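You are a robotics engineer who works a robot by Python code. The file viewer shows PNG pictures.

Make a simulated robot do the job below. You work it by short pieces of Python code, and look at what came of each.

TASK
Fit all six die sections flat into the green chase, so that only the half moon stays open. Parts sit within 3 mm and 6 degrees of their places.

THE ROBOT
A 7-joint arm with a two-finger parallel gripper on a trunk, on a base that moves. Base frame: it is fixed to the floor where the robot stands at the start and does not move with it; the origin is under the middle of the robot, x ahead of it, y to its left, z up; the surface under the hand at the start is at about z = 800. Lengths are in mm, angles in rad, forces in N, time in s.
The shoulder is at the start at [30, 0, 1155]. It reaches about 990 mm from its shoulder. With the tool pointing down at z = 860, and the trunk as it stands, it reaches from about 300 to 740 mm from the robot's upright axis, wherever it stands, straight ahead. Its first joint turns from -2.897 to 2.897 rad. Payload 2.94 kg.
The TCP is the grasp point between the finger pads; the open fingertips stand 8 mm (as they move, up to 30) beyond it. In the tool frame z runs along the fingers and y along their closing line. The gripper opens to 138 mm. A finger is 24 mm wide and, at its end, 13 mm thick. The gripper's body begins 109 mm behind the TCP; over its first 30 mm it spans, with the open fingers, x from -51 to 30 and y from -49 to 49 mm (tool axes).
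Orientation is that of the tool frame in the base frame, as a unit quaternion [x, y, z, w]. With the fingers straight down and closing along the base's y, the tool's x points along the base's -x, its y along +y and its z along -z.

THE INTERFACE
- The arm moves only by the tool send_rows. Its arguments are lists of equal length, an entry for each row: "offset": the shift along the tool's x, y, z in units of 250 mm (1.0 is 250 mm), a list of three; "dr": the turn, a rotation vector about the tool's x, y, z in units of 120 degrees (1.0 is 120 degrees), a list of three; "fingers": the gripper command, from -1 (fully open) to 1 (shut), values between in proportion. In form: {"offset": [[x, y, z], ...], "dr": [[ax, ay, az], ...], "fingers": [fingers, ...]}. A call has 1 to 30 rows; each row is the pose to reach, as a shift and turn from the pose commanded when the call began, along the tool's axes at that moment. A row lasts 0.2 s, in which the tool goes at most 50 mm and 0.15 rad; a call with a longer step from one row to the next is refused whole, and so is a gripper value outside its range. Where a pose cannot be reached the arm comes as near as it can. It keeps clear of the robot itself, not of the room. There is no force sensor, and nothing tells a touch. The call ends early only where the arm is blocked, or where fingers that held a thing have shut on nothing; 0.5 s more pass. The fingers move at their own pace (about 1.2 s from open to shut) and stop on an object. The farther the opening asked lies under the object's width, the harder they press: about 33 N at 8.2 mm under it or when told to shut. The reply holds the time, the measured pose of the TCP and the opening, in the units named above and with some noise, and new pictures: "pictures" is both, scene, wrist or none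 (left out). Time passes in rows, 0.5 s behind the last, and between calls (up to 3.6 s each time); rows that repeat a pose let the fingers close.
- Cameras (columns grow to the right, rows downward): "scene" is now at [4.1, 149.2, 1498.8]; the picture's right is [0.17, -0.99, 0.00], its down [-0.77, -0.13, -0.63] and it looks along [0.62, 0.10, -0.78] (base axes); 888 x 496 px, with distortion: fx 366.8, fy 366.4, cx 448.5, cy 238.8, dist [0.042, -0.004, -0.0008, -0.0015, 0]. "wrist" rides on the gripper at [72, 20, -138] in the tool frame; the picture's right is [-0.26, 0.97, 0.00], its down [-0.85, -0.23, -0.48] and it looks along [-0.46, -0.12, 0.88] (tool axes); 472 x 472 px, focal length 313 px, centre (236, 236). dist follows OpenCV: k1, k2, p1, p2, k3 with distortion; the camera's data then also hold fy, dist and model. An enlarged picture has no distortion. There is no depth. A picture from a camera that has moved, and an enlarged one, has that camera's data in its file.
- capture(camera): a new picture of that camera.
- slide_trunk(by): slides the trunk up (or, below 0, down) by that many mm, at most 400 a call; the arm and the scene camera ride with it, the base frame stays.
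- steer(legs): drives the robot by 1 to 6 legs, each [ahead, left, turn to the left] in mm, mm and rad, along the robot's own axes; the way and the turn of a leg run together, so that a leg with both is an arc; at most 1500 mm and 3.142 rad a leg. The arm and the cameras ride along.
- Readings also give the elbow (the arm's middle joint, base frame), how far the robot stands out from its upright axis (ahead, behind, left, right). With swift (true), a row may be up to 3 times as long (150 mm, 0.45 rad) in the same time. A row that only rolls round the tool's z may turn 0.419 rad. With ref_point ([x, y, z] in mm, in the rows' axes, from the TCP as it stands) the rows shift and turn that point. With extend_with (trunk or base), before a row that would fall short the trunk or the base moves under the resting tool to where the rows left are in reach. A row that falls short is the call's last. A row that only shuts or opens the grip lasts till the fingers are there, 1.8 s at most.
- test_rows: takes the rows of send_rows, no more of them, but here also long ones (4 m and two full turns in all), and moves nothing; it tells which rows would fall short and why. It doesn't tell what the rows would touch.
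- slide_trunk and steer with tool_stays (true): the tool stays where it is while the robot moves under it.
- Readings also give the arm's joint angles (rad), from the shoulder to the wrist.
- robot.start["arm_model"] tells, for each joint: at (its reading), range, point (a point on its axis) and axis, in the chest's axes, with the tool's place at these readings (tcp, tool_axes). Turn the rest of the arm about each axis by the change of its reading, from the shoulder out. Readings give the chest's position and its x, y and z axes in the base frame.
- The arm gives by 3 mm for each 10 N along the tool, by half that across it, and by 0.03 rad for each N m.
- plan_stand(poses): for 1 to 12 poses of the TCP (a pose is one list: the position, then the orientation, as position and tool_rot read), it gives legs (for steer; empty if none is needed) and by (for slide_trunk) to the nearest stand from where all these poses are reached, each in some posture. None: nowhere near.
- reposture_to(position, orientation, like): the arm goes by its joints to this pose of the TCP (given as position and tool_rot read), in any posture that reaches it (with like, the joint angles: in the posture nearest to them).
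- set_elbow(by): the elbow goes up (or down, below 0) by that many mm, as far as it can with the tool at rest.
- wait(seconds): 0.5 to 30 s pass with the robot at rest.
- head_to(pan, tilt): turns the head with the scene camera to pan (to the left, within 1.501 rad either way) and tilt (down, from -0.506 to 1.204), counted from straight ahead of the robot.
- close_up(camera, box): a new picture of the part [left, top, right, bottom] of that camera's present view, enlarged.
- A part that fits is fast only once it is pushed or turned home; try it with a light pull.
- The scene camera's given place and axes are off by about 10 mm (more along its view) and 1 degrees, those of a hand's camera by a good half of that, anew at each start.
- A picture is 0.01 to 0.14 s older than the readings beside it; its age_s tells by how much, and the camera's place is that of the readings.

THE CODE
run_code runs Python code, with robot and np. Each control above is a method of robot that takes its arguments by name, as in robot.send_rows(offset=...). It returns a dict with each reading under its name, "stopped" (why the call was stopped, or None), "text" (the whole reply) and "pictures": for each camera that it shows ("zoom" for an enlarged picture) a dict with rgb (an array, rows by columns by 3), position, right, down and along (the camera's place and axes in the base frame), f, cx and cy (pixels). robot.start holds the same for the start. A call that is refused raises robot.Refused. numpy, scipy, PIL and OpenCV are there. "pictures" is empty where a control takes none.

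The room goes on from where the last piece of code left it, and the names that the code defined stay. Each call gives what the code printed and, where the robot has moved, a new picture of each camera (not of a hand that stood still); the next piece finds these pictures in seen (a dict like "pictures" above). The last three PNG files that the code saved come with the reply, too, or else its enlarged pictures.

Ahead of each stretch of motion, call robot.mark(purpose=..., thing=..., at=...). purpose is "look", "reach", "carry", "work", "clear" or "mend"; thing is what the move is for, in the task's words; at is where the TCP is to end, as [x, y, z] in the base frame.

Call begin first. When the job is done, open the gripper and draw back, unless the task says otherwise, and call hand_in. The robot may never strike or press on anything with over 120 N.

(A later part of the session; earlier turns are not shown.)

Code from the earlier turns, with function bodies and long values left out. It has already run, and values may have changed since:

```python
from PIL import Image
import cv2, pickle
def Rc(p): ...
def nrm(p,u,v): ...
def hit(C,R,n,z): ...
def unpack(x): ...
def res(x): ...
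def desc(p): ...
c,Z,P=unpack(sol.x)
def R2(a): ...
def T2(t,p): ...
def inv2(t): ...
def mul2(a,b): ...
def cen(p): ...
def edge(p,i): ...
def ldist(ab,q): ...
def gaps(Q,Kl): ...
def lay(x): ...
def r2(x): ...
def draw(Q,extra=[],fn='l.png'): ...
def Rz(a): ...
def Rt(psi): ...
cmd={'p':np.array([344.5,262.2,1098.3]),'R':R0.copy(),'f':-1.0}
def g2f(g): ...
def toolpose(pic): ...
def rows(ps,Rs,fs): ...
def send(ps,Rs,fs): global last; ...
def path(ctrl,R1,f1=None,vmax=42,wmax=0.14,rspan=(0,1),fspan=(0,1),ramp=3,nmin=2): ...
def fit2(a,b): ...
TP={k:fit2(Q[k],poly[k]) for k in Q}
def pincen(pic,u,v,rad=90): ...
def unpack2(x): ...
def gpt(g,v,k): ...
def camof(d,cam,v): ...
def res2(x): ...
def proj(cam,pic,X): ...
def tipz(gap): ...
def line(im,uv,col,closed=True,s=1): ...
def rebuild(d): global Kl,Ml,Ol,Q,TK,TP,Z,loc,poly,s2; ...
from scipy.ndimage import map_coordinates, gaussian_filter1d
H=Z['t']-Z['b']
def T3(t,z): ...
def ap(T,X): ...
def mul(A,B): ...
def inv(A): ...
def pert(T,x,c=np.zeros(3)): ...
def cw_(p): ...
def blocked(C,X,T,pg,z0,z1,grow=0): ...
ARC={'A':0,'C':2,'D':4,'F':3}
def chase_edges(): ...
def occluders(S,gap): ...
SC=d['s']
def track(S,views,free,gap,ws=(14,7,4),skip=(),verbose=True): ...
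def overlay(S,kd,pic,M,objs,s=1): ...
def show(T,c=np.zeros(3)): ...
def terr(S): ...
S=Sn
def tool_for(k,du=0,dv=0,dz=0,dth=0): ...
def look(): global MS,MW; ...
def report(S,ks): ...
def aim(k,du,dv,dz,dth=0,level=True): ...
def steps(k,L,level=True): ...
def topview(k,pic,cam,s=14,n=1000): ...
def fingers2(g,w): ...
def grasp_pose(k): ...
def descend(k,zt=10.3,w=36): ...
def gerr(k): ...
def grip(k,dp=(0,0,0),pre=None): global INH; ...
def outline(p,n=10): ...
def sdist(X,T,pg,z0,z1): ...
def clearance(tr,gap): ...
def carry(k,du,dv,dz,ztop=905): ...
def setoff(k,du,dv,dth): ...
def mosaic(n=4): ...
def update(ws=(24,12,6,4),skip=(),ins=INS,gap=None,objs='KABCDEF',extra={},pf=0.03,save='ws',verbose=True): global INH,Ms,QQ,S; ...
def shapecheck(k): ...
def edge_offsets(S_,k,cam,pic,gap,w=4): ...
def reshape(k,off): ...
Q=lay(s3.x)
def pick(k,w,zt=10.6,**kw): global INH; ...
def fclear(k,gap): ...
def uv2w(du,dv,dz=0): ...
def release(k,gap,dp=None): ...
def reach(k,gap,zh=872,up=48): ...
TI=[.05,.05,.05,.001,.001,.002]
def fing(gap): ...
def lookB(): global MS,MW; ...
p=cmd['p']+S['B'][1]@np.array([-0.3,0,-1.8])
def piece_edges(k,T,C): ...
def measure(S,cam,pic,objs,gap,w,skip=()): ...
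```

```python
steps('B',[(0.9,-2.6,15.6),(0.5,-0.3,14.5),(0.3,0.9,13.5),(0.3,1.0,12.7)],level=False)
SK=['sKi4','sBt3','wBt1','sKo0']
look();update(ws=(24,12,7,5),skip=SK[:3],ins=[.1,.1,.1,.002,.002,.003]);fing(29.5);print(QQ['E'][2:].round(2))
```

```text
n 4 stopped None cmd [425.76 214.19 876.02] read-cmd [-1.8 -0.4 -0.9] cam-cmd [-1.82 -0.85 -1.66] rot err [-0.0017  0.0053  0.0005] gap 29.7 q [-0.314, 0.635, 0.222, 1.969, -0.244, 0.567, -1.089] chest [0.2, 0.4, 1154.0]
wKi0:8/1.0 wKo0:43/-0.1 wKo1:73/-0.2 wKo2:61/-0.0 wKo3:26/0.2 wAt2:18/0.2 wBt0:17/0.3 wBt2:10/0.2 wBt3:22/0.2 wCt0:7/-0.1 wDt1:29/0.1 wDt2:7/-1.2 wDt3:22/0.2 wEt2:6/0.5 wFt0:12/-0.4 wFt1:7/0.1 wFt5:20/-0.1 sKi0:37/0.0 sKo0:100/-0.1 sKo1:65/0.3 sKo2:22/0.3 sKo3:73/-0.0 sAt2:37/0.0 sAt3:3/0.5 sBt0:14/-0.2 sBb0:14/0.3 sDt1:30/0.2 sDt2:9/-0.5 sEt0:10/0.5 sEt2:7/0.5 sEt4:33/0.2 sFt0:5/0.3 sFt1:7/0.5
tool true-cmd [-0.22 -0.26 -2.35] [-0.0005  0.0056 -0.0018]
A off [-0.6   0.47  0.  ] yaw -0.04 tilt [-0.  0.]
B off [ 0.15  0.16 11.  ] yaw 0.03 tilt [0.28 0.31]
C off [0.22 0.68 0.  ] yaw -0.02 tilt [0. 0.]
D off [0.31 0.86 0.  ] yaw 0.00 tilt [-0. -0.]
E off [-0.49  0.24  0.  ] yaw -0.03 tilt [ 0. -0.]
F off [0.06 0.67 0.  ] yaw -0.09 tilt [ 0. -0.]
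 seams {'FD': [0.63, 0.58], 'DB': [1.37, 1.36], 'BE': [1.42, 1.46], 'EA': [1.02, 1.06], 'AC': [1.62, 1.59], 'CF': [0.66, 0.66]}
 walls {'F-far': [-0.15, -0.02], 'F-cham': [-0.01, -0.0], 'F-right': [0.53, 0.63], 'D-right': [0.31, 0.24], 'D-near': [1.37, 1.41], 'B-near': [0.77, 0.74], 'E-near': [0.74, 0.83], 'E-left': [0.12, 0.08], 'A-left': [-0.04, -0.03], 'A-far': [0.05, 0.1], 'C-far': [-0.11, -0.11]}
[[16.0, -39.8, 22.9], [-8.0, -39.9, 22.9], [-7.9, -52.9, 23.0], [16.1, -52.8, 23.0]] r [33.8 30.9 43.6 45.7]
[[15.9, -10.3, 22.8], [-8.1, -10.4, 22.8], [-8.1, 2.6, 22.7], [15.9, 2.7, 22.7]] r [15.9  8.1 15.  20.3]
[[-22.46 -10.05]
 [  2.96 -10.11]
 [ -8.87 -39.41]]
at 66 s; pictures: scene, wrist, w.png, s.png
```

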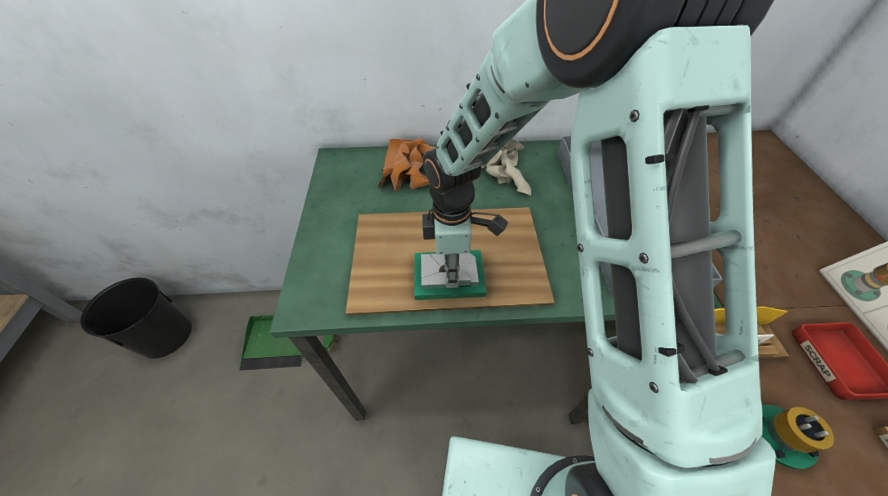

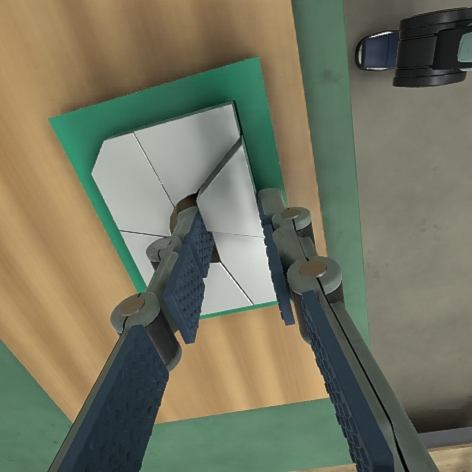

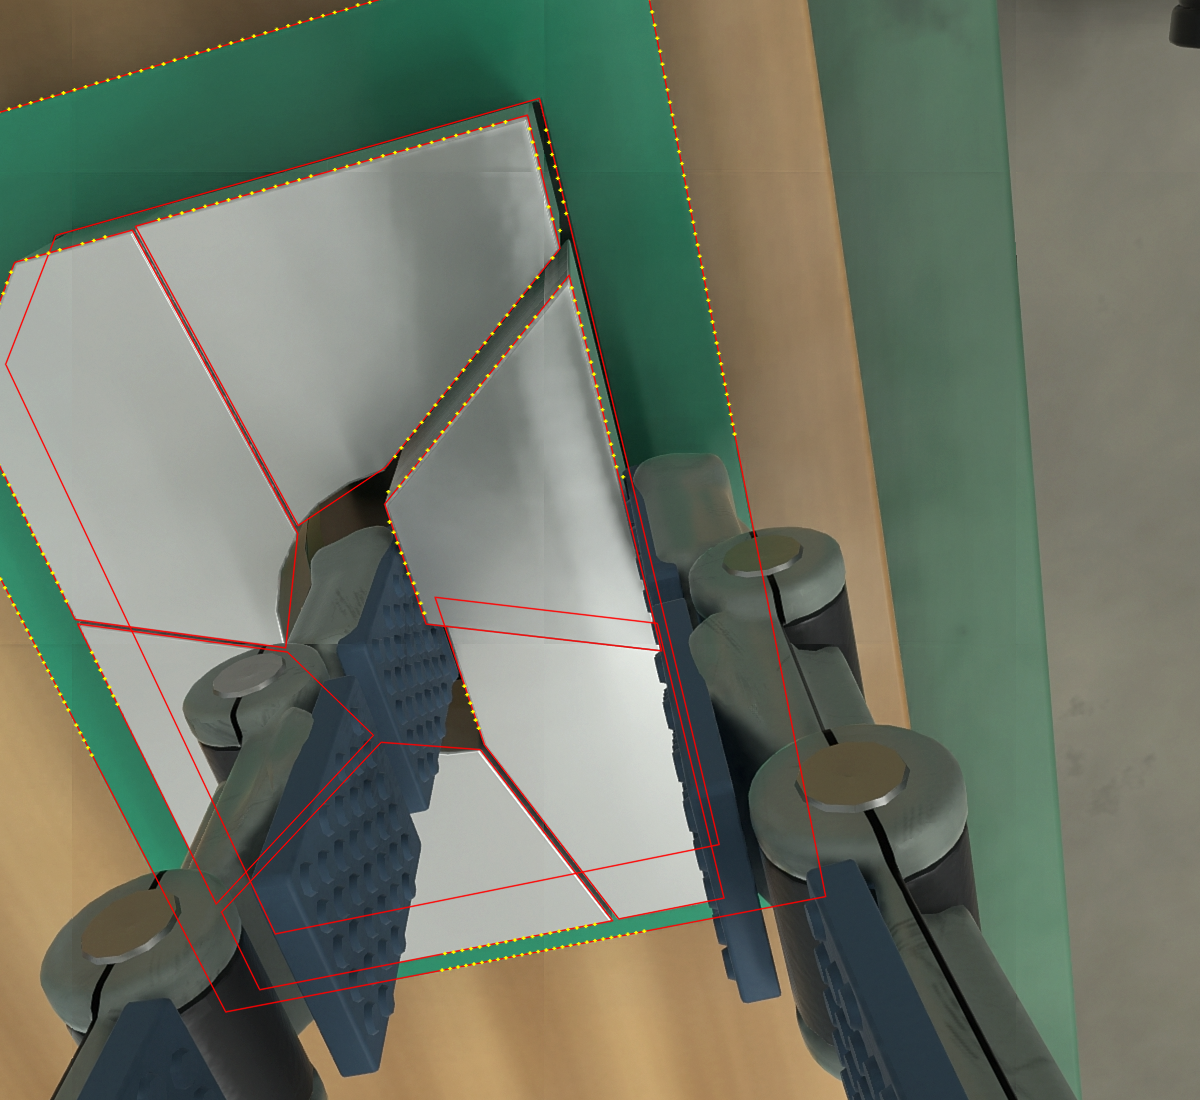

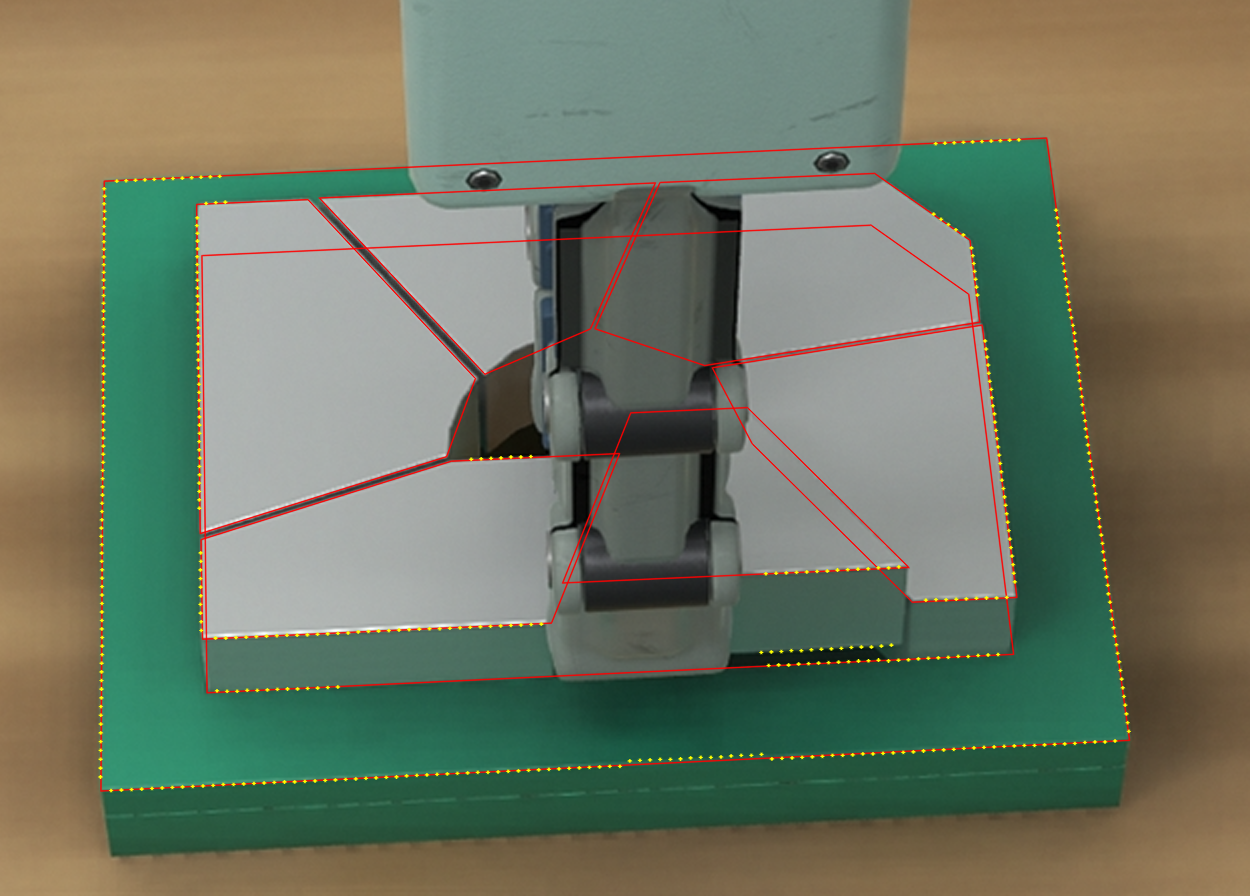

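```python
steps('B',[(0.3,1.3,10.9),(0.3,1.4,9.7),(0.3,1.3,7.8),(0.3,1.2,6.0)],level=False)
look();update(ws=(24,12,7,5),skip=SK[:3]+['wDt3'],ins=[.1,.1,.1,.002,.002,.003]);fing(29.5)
```

```text
n 4 stopped None cmd [426.81 214.27 871.02] read-cmd [-1.4 -1.1 -0.8] cam-cmd [-0.22 -0.75 -0.71] rot err [-0.0011  0.0042 -0.0003] gap 29.7 q [-0.314, 0.648, 0.218, 1.963, -0.248, 0.56, -1.089] chest [0.2, 0.5, 1154.0]
wKi0:30/0.9 wKo0:46/-0.4 wKo1:71/-0.0 wKo2:59/-0.0 wKo3:25/0.2 wAt2:19/0.3 wBt0:17/0.4 wBt2:10/0.2 wBt3:21/6.9 wCt0:6/-0.2 wDt1:29/-0.0 wDt2:6/-0.5 wEt2:8/0.2 wFt0:12/-0.6 wFt1:8/0.3 wFt5:20/0.1 sKi0:23/0.1 sKo0:100/-0.1 sKo1:64/0.3 sKo2:22/0.2 sKo3:73/0.0 sAt2:37/-0.0 sAt3:3/0.5 sBt0:14/-0.4 sBb0:14/-0.1 sDt1:30/0.2 sDt2:9/-0.6 sEt0:10/0.5 sEt2:7/0.6 sEt4:33/0.2 sFt0:4/0.3 sFt1:7/0.5
tool true-cmd [-0.1  -0.75 -1.44] [-0.0008  0.0057 -0.0011]
A off [-0.61  0.47  0.  ] yaw -0.05 tilt [-0.  0.]
B off [0.97 1.21 6.93] yaw 0.08 tilt [0.26 0.3 ]
C off [0.22 0.68 0.  ] yaw -0.02 tilt [0. 0.]
D off [0.31 0.87 0.  ] yaw -0.00 tilt [-0. -0.]
E off [-0.5   0.24  0.  ] yaw -0.03 tilt [ 0. -0.]
F off [0.06 0.66 0.  ] yaw -0.09 tilt [ 0. -0.]
 seams {'FD': [0.6, 0.56], 'DB': [0.11, 0.06], 'BE': [1.79, 1.85], 'EA': [1.02, 1.06], 'AC': [1.63, 1.59], 'CF': [0.66, 0.66]}
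 walls {'F-far': [-0.14, -0.01], 'F-cham': [-0.0, 0.01], 'F-right': [0.53, 0.63], 'D-right': [0.31, 0.25], 'D-near': [1.38, 1.42], 'B-near': [1.85, 1.77], 'E-near': [0.75, 0.83], 'E-left': [0.11, 0.07], 'A-left': [-0.05, -0.03], 'A-far': [0.05, 0.1], 'C-far': [-0.11, -0.1]}
[[16.7, -38.7, 18.8], [-7.3, -38.8, 18.8], [-7.3, -51.8, 18.9], [16.7, -51.7, 18.9]] r [33.2 29.7 42.5 45. ]
[[16.6, -9.2, 18.7], [-7.4, -9.3, 18.7], [-7.5, 3.7, 18.6], [16.5, 3.8, 18.6]] r [16.6  7.5 15.6 21.5]
at 68 s; pictures: scene, wrist, w.png, s.png
```

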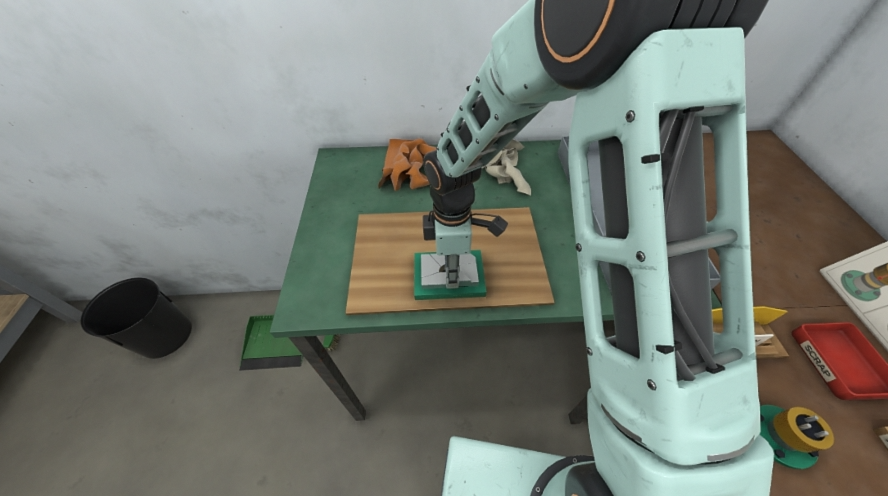

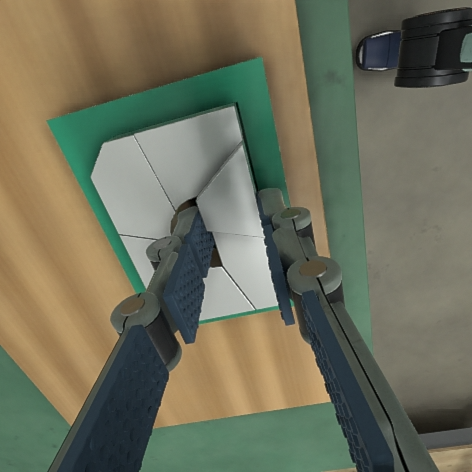

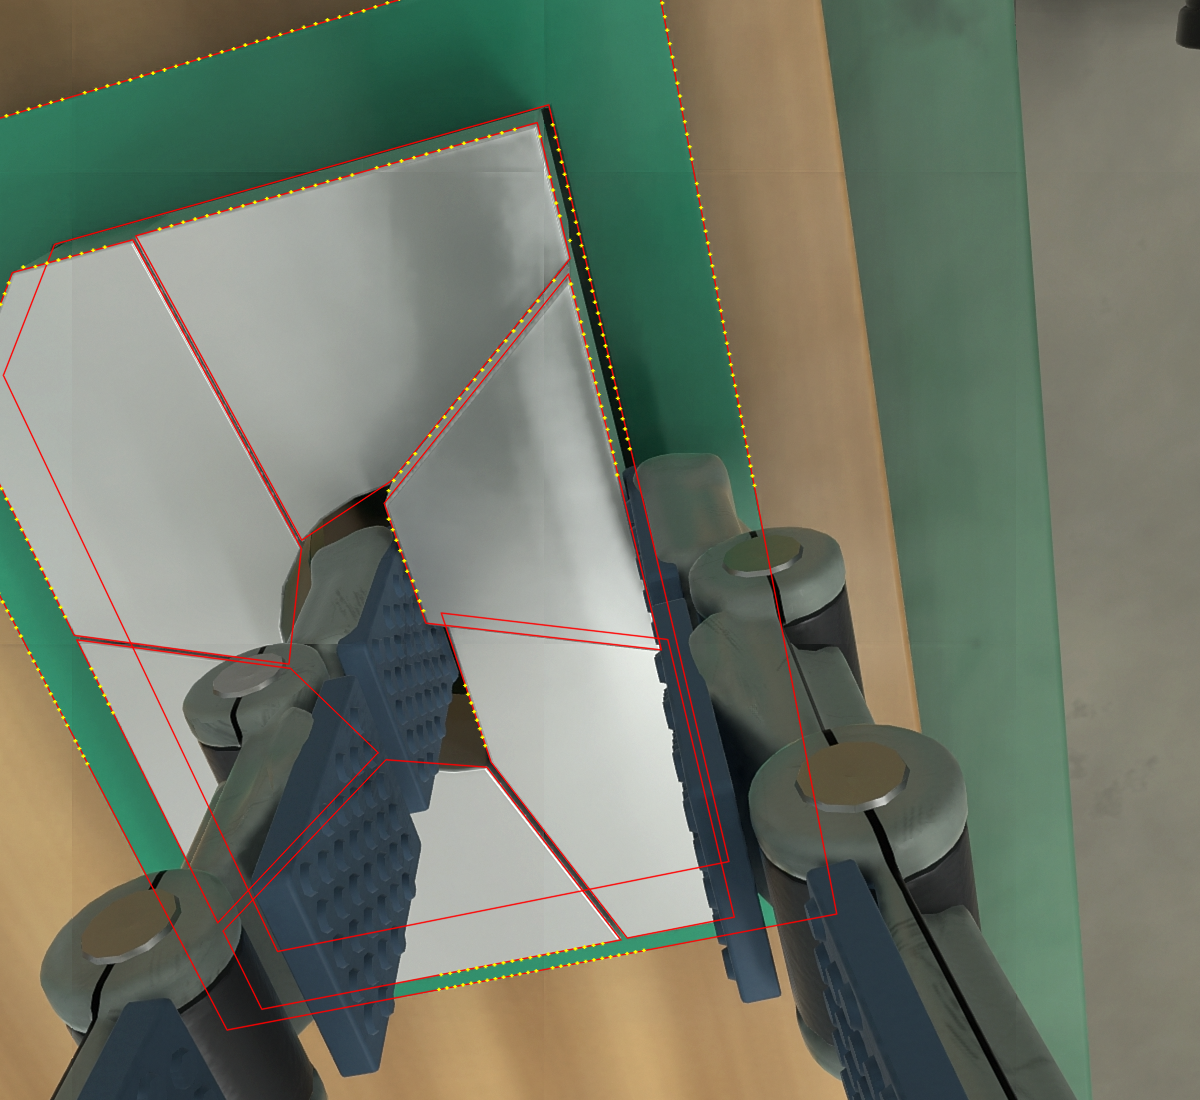

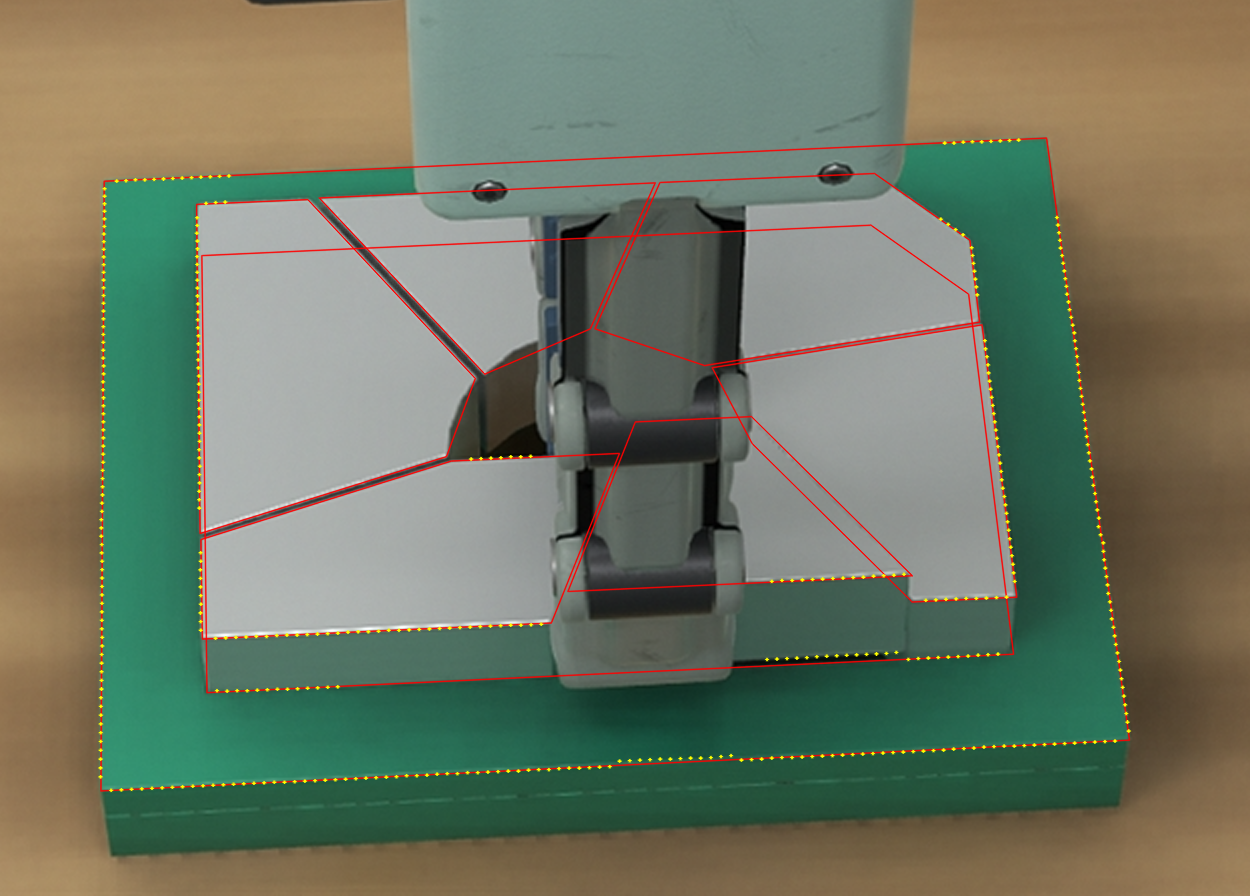

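```python
steps('B',[(0.5,1.0,4.6),(0.3,0.9,2.2),(0.3,0.9,0.6),(0.3,0.9,-0.2)],level=False)
look();update(ws=(24,12,7,5),skip=SK[:3]+['wDt3','wBt3'],ins=TI,verbose=False);fing(34)
```

```text
n 4 stopped None cmd [426.38 214.85 863.89] read-cmd [-0.4  1.2 -0.1] cam-cmd [-1.32  0.24  1.2 ] rot err [-0.0013  0.0045  0.0008] gap 29.7 q [-0.321, 0.661, 0.215, 1.962, -0.251, 0.548, -1.084] chest [0.1, 0.4, 1154.0]
tool true-cmd [ 0.   -0.64 -0.48] [-0.0011  0.0048  0.0005]
A off [-0.61  0.47  0.  ] yaw -0.05 tilt [-0.  0.]
B off [0.24 1.05 0.78] yaw 0.08 tilt [0.3  0.27]
C off [0.22 0.68 0.  ] yaw -0.02 tilt [0. 0.]
D off [0.31 0.89 0.  ] yaw -0.00 tilt [-0. -0.]
E off [-0.5   0.25  0.  ] yaw -0.02 tilt [ 0. -0.]
F off [0.05 0.65 0.  ] yaw -0.09 tilt [ 0. -0.]
 seams {'FD': [0.58, 0.54], 'DB': [0.8, 0.75], 'BE': [1.19, 1.25], 'EA': [1.01, 1.05], 'AC': [1.63, 1.59], 'CF': [0.66, 0.66]}
 walls {'F-far': [-0.13, 0.0], 'F-cham': [0.01, 0.02], 'F-right': [0.54, 0.64], 'D-right': [0.3, 0.24], 'D-near': [1.39, 1.43], 'B-near': [1.68, 1.61], 'E-near': [0.76, 0.84], 'E-left': [0.11, 0.06], 'A-left': [-0.05, -0.03], 'A-far': [0.05, 0.1], 'C-far': [-0.11, -0.1]}
[[16.0, -41.1, 12.7], [-8.0, -41.2, 12.7], [-8.0, -54.2, 12.7], [16.0, -54.1, 12.7]] r [35.  32.2 44.9 46.9]
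[[15.8, -7.1, 12.5], [-8.2, -7.2, 12.5], [-8.2, 5.8, 12.4], [15.8, 5.9, 12.4]] r [16.1  8.6 17.8 22.4]
at 69 s; pictures: scene, wrist, w.png, s.png
```

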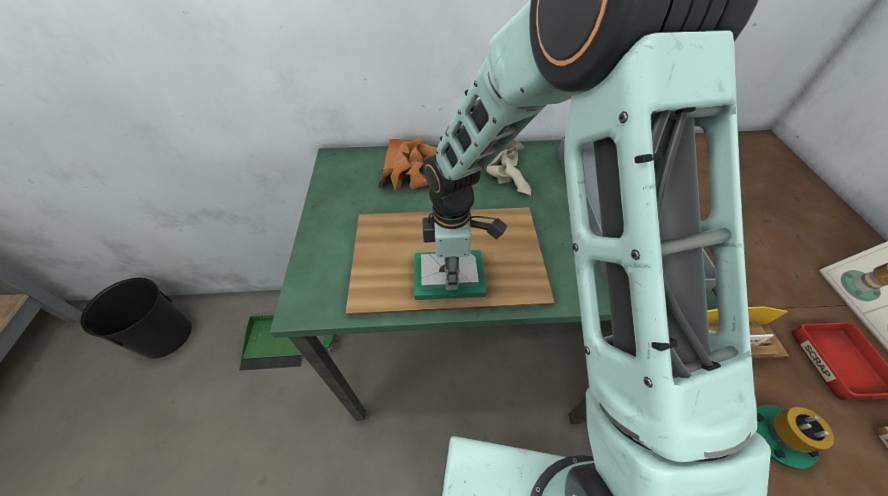

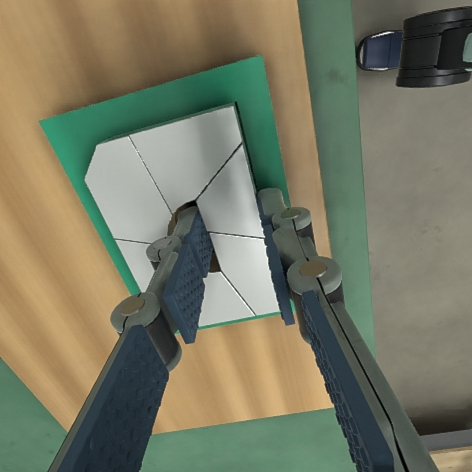

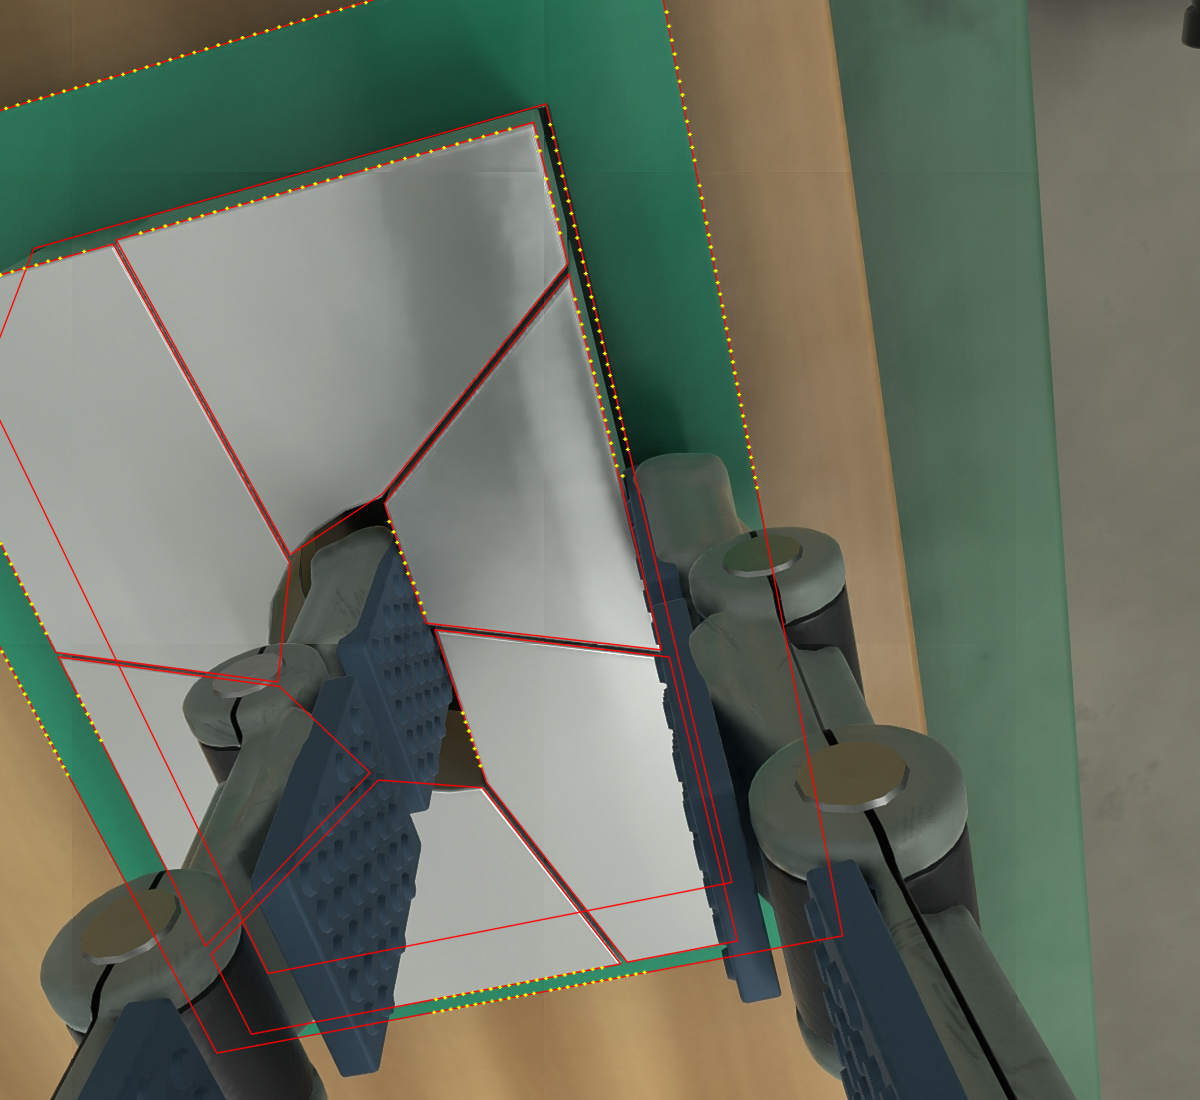

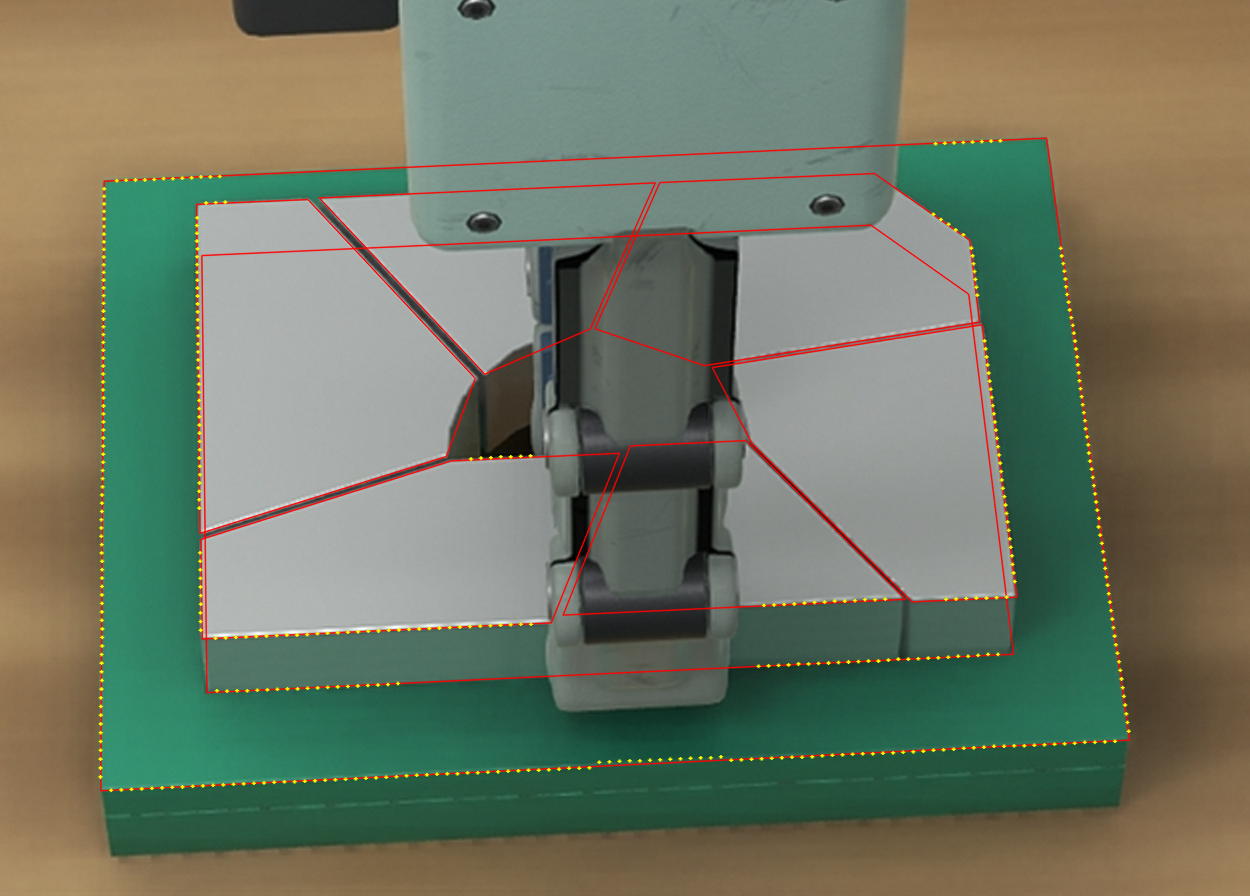

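```python
release('B',34,(-0.2,-0.3,-1.2))
look();update(ws=(24,12,7,5),skip=SK[:3]+['wDt3','wBt3'],extra={'B':[.1,.5,.3,.003,.003,.005]},verbose=False,save='w');fing(last['finger_gap'])
```

```text
n 2 stopped None cmd [426.05 214.98 862.69] read-cmd [0.2 1.4 1.2] cam-cmd [-0.14 -0.24  1.12] rot err [-0.001   0.0027  0.0022] gap 33.7 q [-0.325, 0.665, 0.213, 1.96, -0.253, 0.546, -1.079] chest [0.2, 0.4, 1154.0]
tool true-cmd [ 0.27  0.63 -0.73] [-0.0011  0.0027  0.0014]
A off [-0.62  0.47  0.  ] yaw -0.06 tilt [-0.  0.]
B off [0.39 0.99 0.13] yaw -0.20 tilt [ 0.02 -0.01]
C off [0.22 0.67 0.  ] yaw -0.02 tilt [0. 0.]
D off [0.33 0.89 0.  ] yaw -0.00 tilt [-0. -0.]
E off [-0.51  0.26  0.  ] yaw -0.01 tilt [ 0. -0.]
F off [0.05 0.63 0.  ] yaw -0.09 tilt [ 0. -0.]
 seams {'FD': [0.56, 0.52], 'DB': [0.67, 0.8], 'BE': [1.42, 1.32], 'EA': [0.99, 1.05], 'AC': [1.63, 1.59], 'CF': [0.67, 0.66]}
 walls {'F-far': [-0.11, 0.02], 'F-cham': [0.02, 0.03], 'F-right': [0.54, 0.63], 'D-right': [0.29, 0.23], 'D-near': [1.4, 1.44], 'B-near': [1.49, 1.66], 'E-near': [0.78, 0.85], 'E-left': [0.1, 0.06], 'A-left': [-0.06, -0.04], 'A-far': [0.05, 0.1], 'C-far': [-0.1, -0.09]}
[[14.6, -40.7, 11.2], [-9.4, -40.8, 11.2], [-9.3, -53.8, 11.2], [14.7, -53.7, 11.2]] r [34.  32.2 44.8 46.1]
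[[14.4, -7.0, 11.1], [-9.6, -7.1, 11.1], [-9.6, 5.9, 11.0], [14.4, 6.0, 11.1]] r [14.8 10.  18.6 21.5]
at 69 s; pictures: scene, wrist, w.png
```

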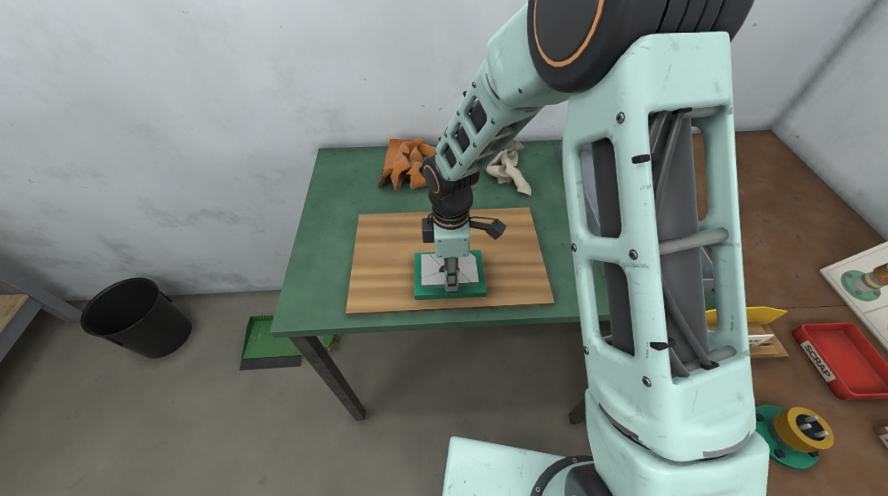

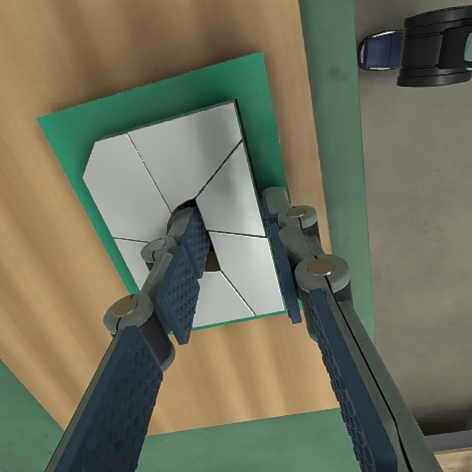

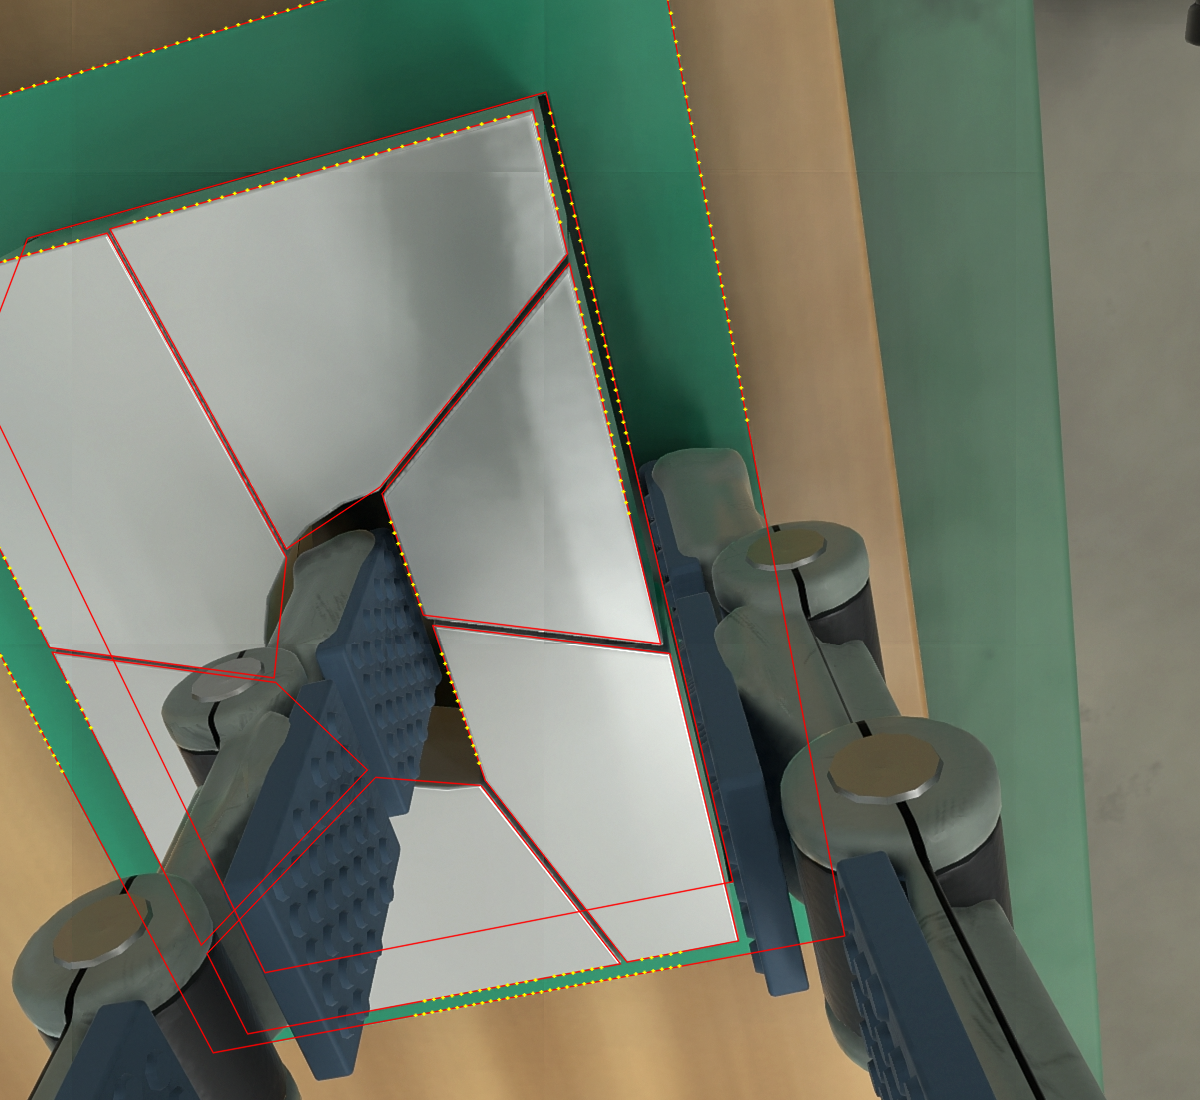

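```python
p0=cmd['p'].copy();f0=cmd['f']
L=[(-1,-.2,3,f0),(-1.5,-.3,10,f0),(-1.5,-.3,24,f0),(-1.5,-.3,48,f0),(-1.5,-.3,80,0.1),(-1.5,-.3,112,-.3),(-1.5,-.3,138,-.7),(-1.5,-.3,154,-1),(-1.5,-.3,160,-1)]
ps=[p0+uv2w(*q[:3]) for q in L]
robot.mark(purpose='clear',thing='die sections in the green chase',at=ps[-1].tolist())
send(ps,[cmd['R']]*len(ps),[q[3] for q in L])
look();update(ws=(20,10,6,4),skip=['sKi4'],extra={k:[.4,.4,.4,.005,.005,.01] for k in Q},save='')
a=robot.close_up(camera='scene',box=[398,244,504,303])['pictures']['zoom']
Image.fromarray(a['rgb']).resize((1332,747),Image.BICUBIC).save('s.png')
Image.fromarray(MW['rgb'][100:1000,500:1400]).save('w.png')
print('scene camera shift',(S['S'][0]-SC[0]).round(1))
```

```text
n 9 stopped None cmd [ 425.43  216.38 1022.69] read-cmd [-0.2  3.  -0.5] cam-cmd [-0.29  1.72 -0.86] rot err [ 0.0017 -0.001   0.0007] gap 137.7 q [-0.241, 0.358, 0.318, 1.887, -0.138, 0.918, -1.166] chest [-0.1, 0.3, 1154.0]
wKi0:53/-0.9 wKo0:100/0.1 wKo1:72/-0.0 wKo2:100/-0.1 wKo3:72/0.0 wAt2:37/-0.0 wAt3:10/0.0 wBt0:30/-0.0 wBt2:10/0.3 wCt0:33/-0.0 wDt1:30/-0.2 wDt2:8/-0.3 wEt0:10/-0.4 wEt2:14/0.2 wEt4:32/0.1 wFt0:11/-0.2 wFt1:8/-0.0 wFt5:20/0.0 sKi0:57/0.3 sKo0:100/0.0 sKo1:73/0.0 sKo2:68/0.2 sKo3:73/-0.0 sAt2:37/0.0 sAt3:10/0.1 sBt0:31/0.2 sBt2:10/0.5 sCt0:19/0.0 sDt1:30/0.2 sDt2:7/0.2 sEt0:10/0.5 sEt2:14/0.3 sEt4:32/0.0 sFt0:12/-0.0 sFt1:7/0.2 sFt5:6/0.2
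tool true-cmd [ 1.08  1.83 -0.09] [0.0026 0.0028 0.0004]
A off [-0.54  0.73 -0.16] yaw -0.04 tilt [ 0.06 -0.04]
B off [ 0.39  1.19 -0.04] yaw 0.11 tilt [ 0.2 -0. ]
C off [0.22 0.68 0.04] yaw -0.01 tilt [ 0. -0.]
D off [0.32 1.1  0.05] yaw -0.06 tilt [ 0.03 -0.02]
E off [-0.51  0.35  0.05] yaw 0.18 tilt [ 0.15 -0.12]
F off [0.05 0.64 0.18] yaw -0.00 tilt [ 0.02 -0.02]
 seams {'FD': [0.31, 0.39], 'DB': [0.75, 0.64], 'BE': [1.41, 1.37], 'EA': [1.1, 1.28], 'AC': [1.42, 1.38], 'CF': [0.69, 0.65]}
 walls {'F-far': [-0.09, -0.02], 'F-cham': [0.02, -0.0], 'F-right': [0.55, 0.62], 'D-right': [0.27, 0.27], 'D-near': [1.59, 1.65], 'B-near': [1.83, 1.73], 'E-near': [0.93, 0.83], 'E-left': [0.15, 0.04], 'A-left': [0.02, 0.03], 'A-far': [-0.21, -0.16], 'C-far': [-0.1, -0.1]}
scene camera shift [ 0.1  2.6 -2.2]
at 71 s; pictures: scene, wrist, s.png, w.png
```

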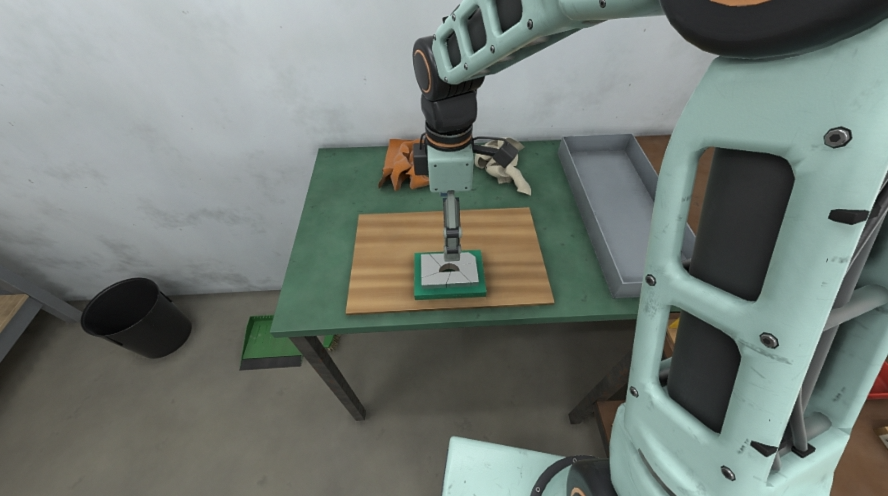

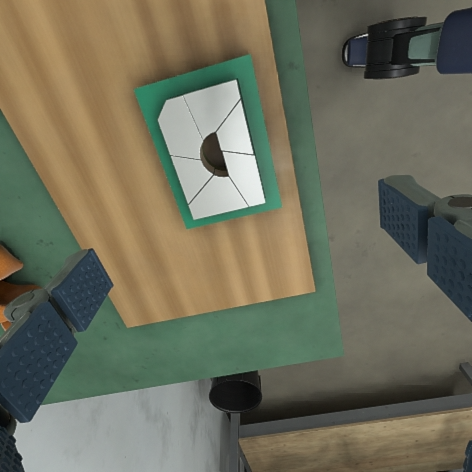

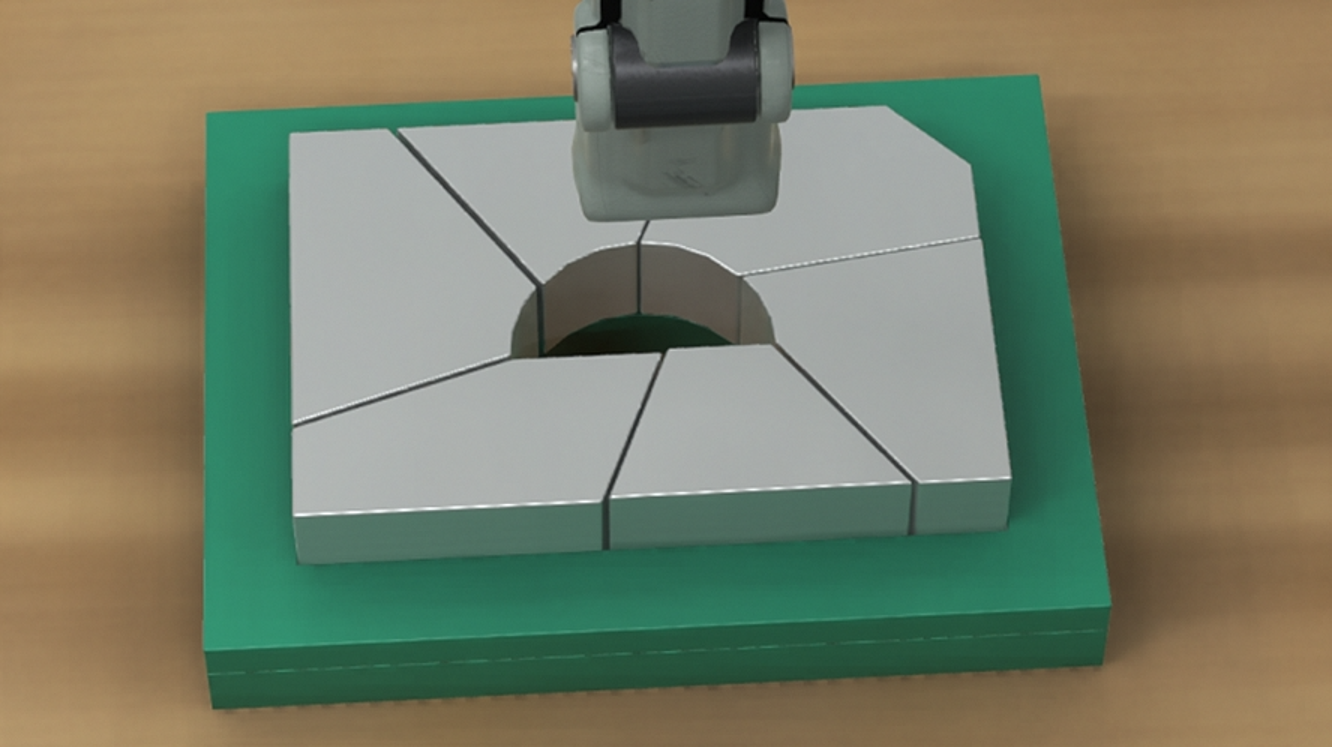

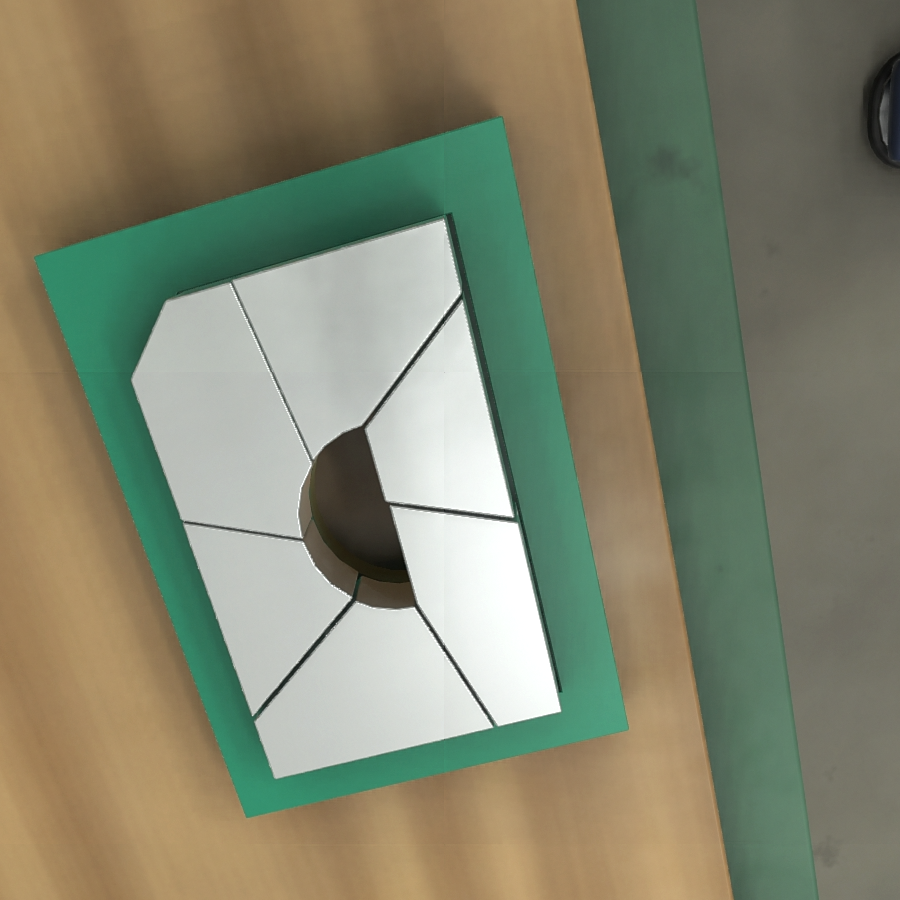

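Request:
hand_in()

```text
Handed in.
```

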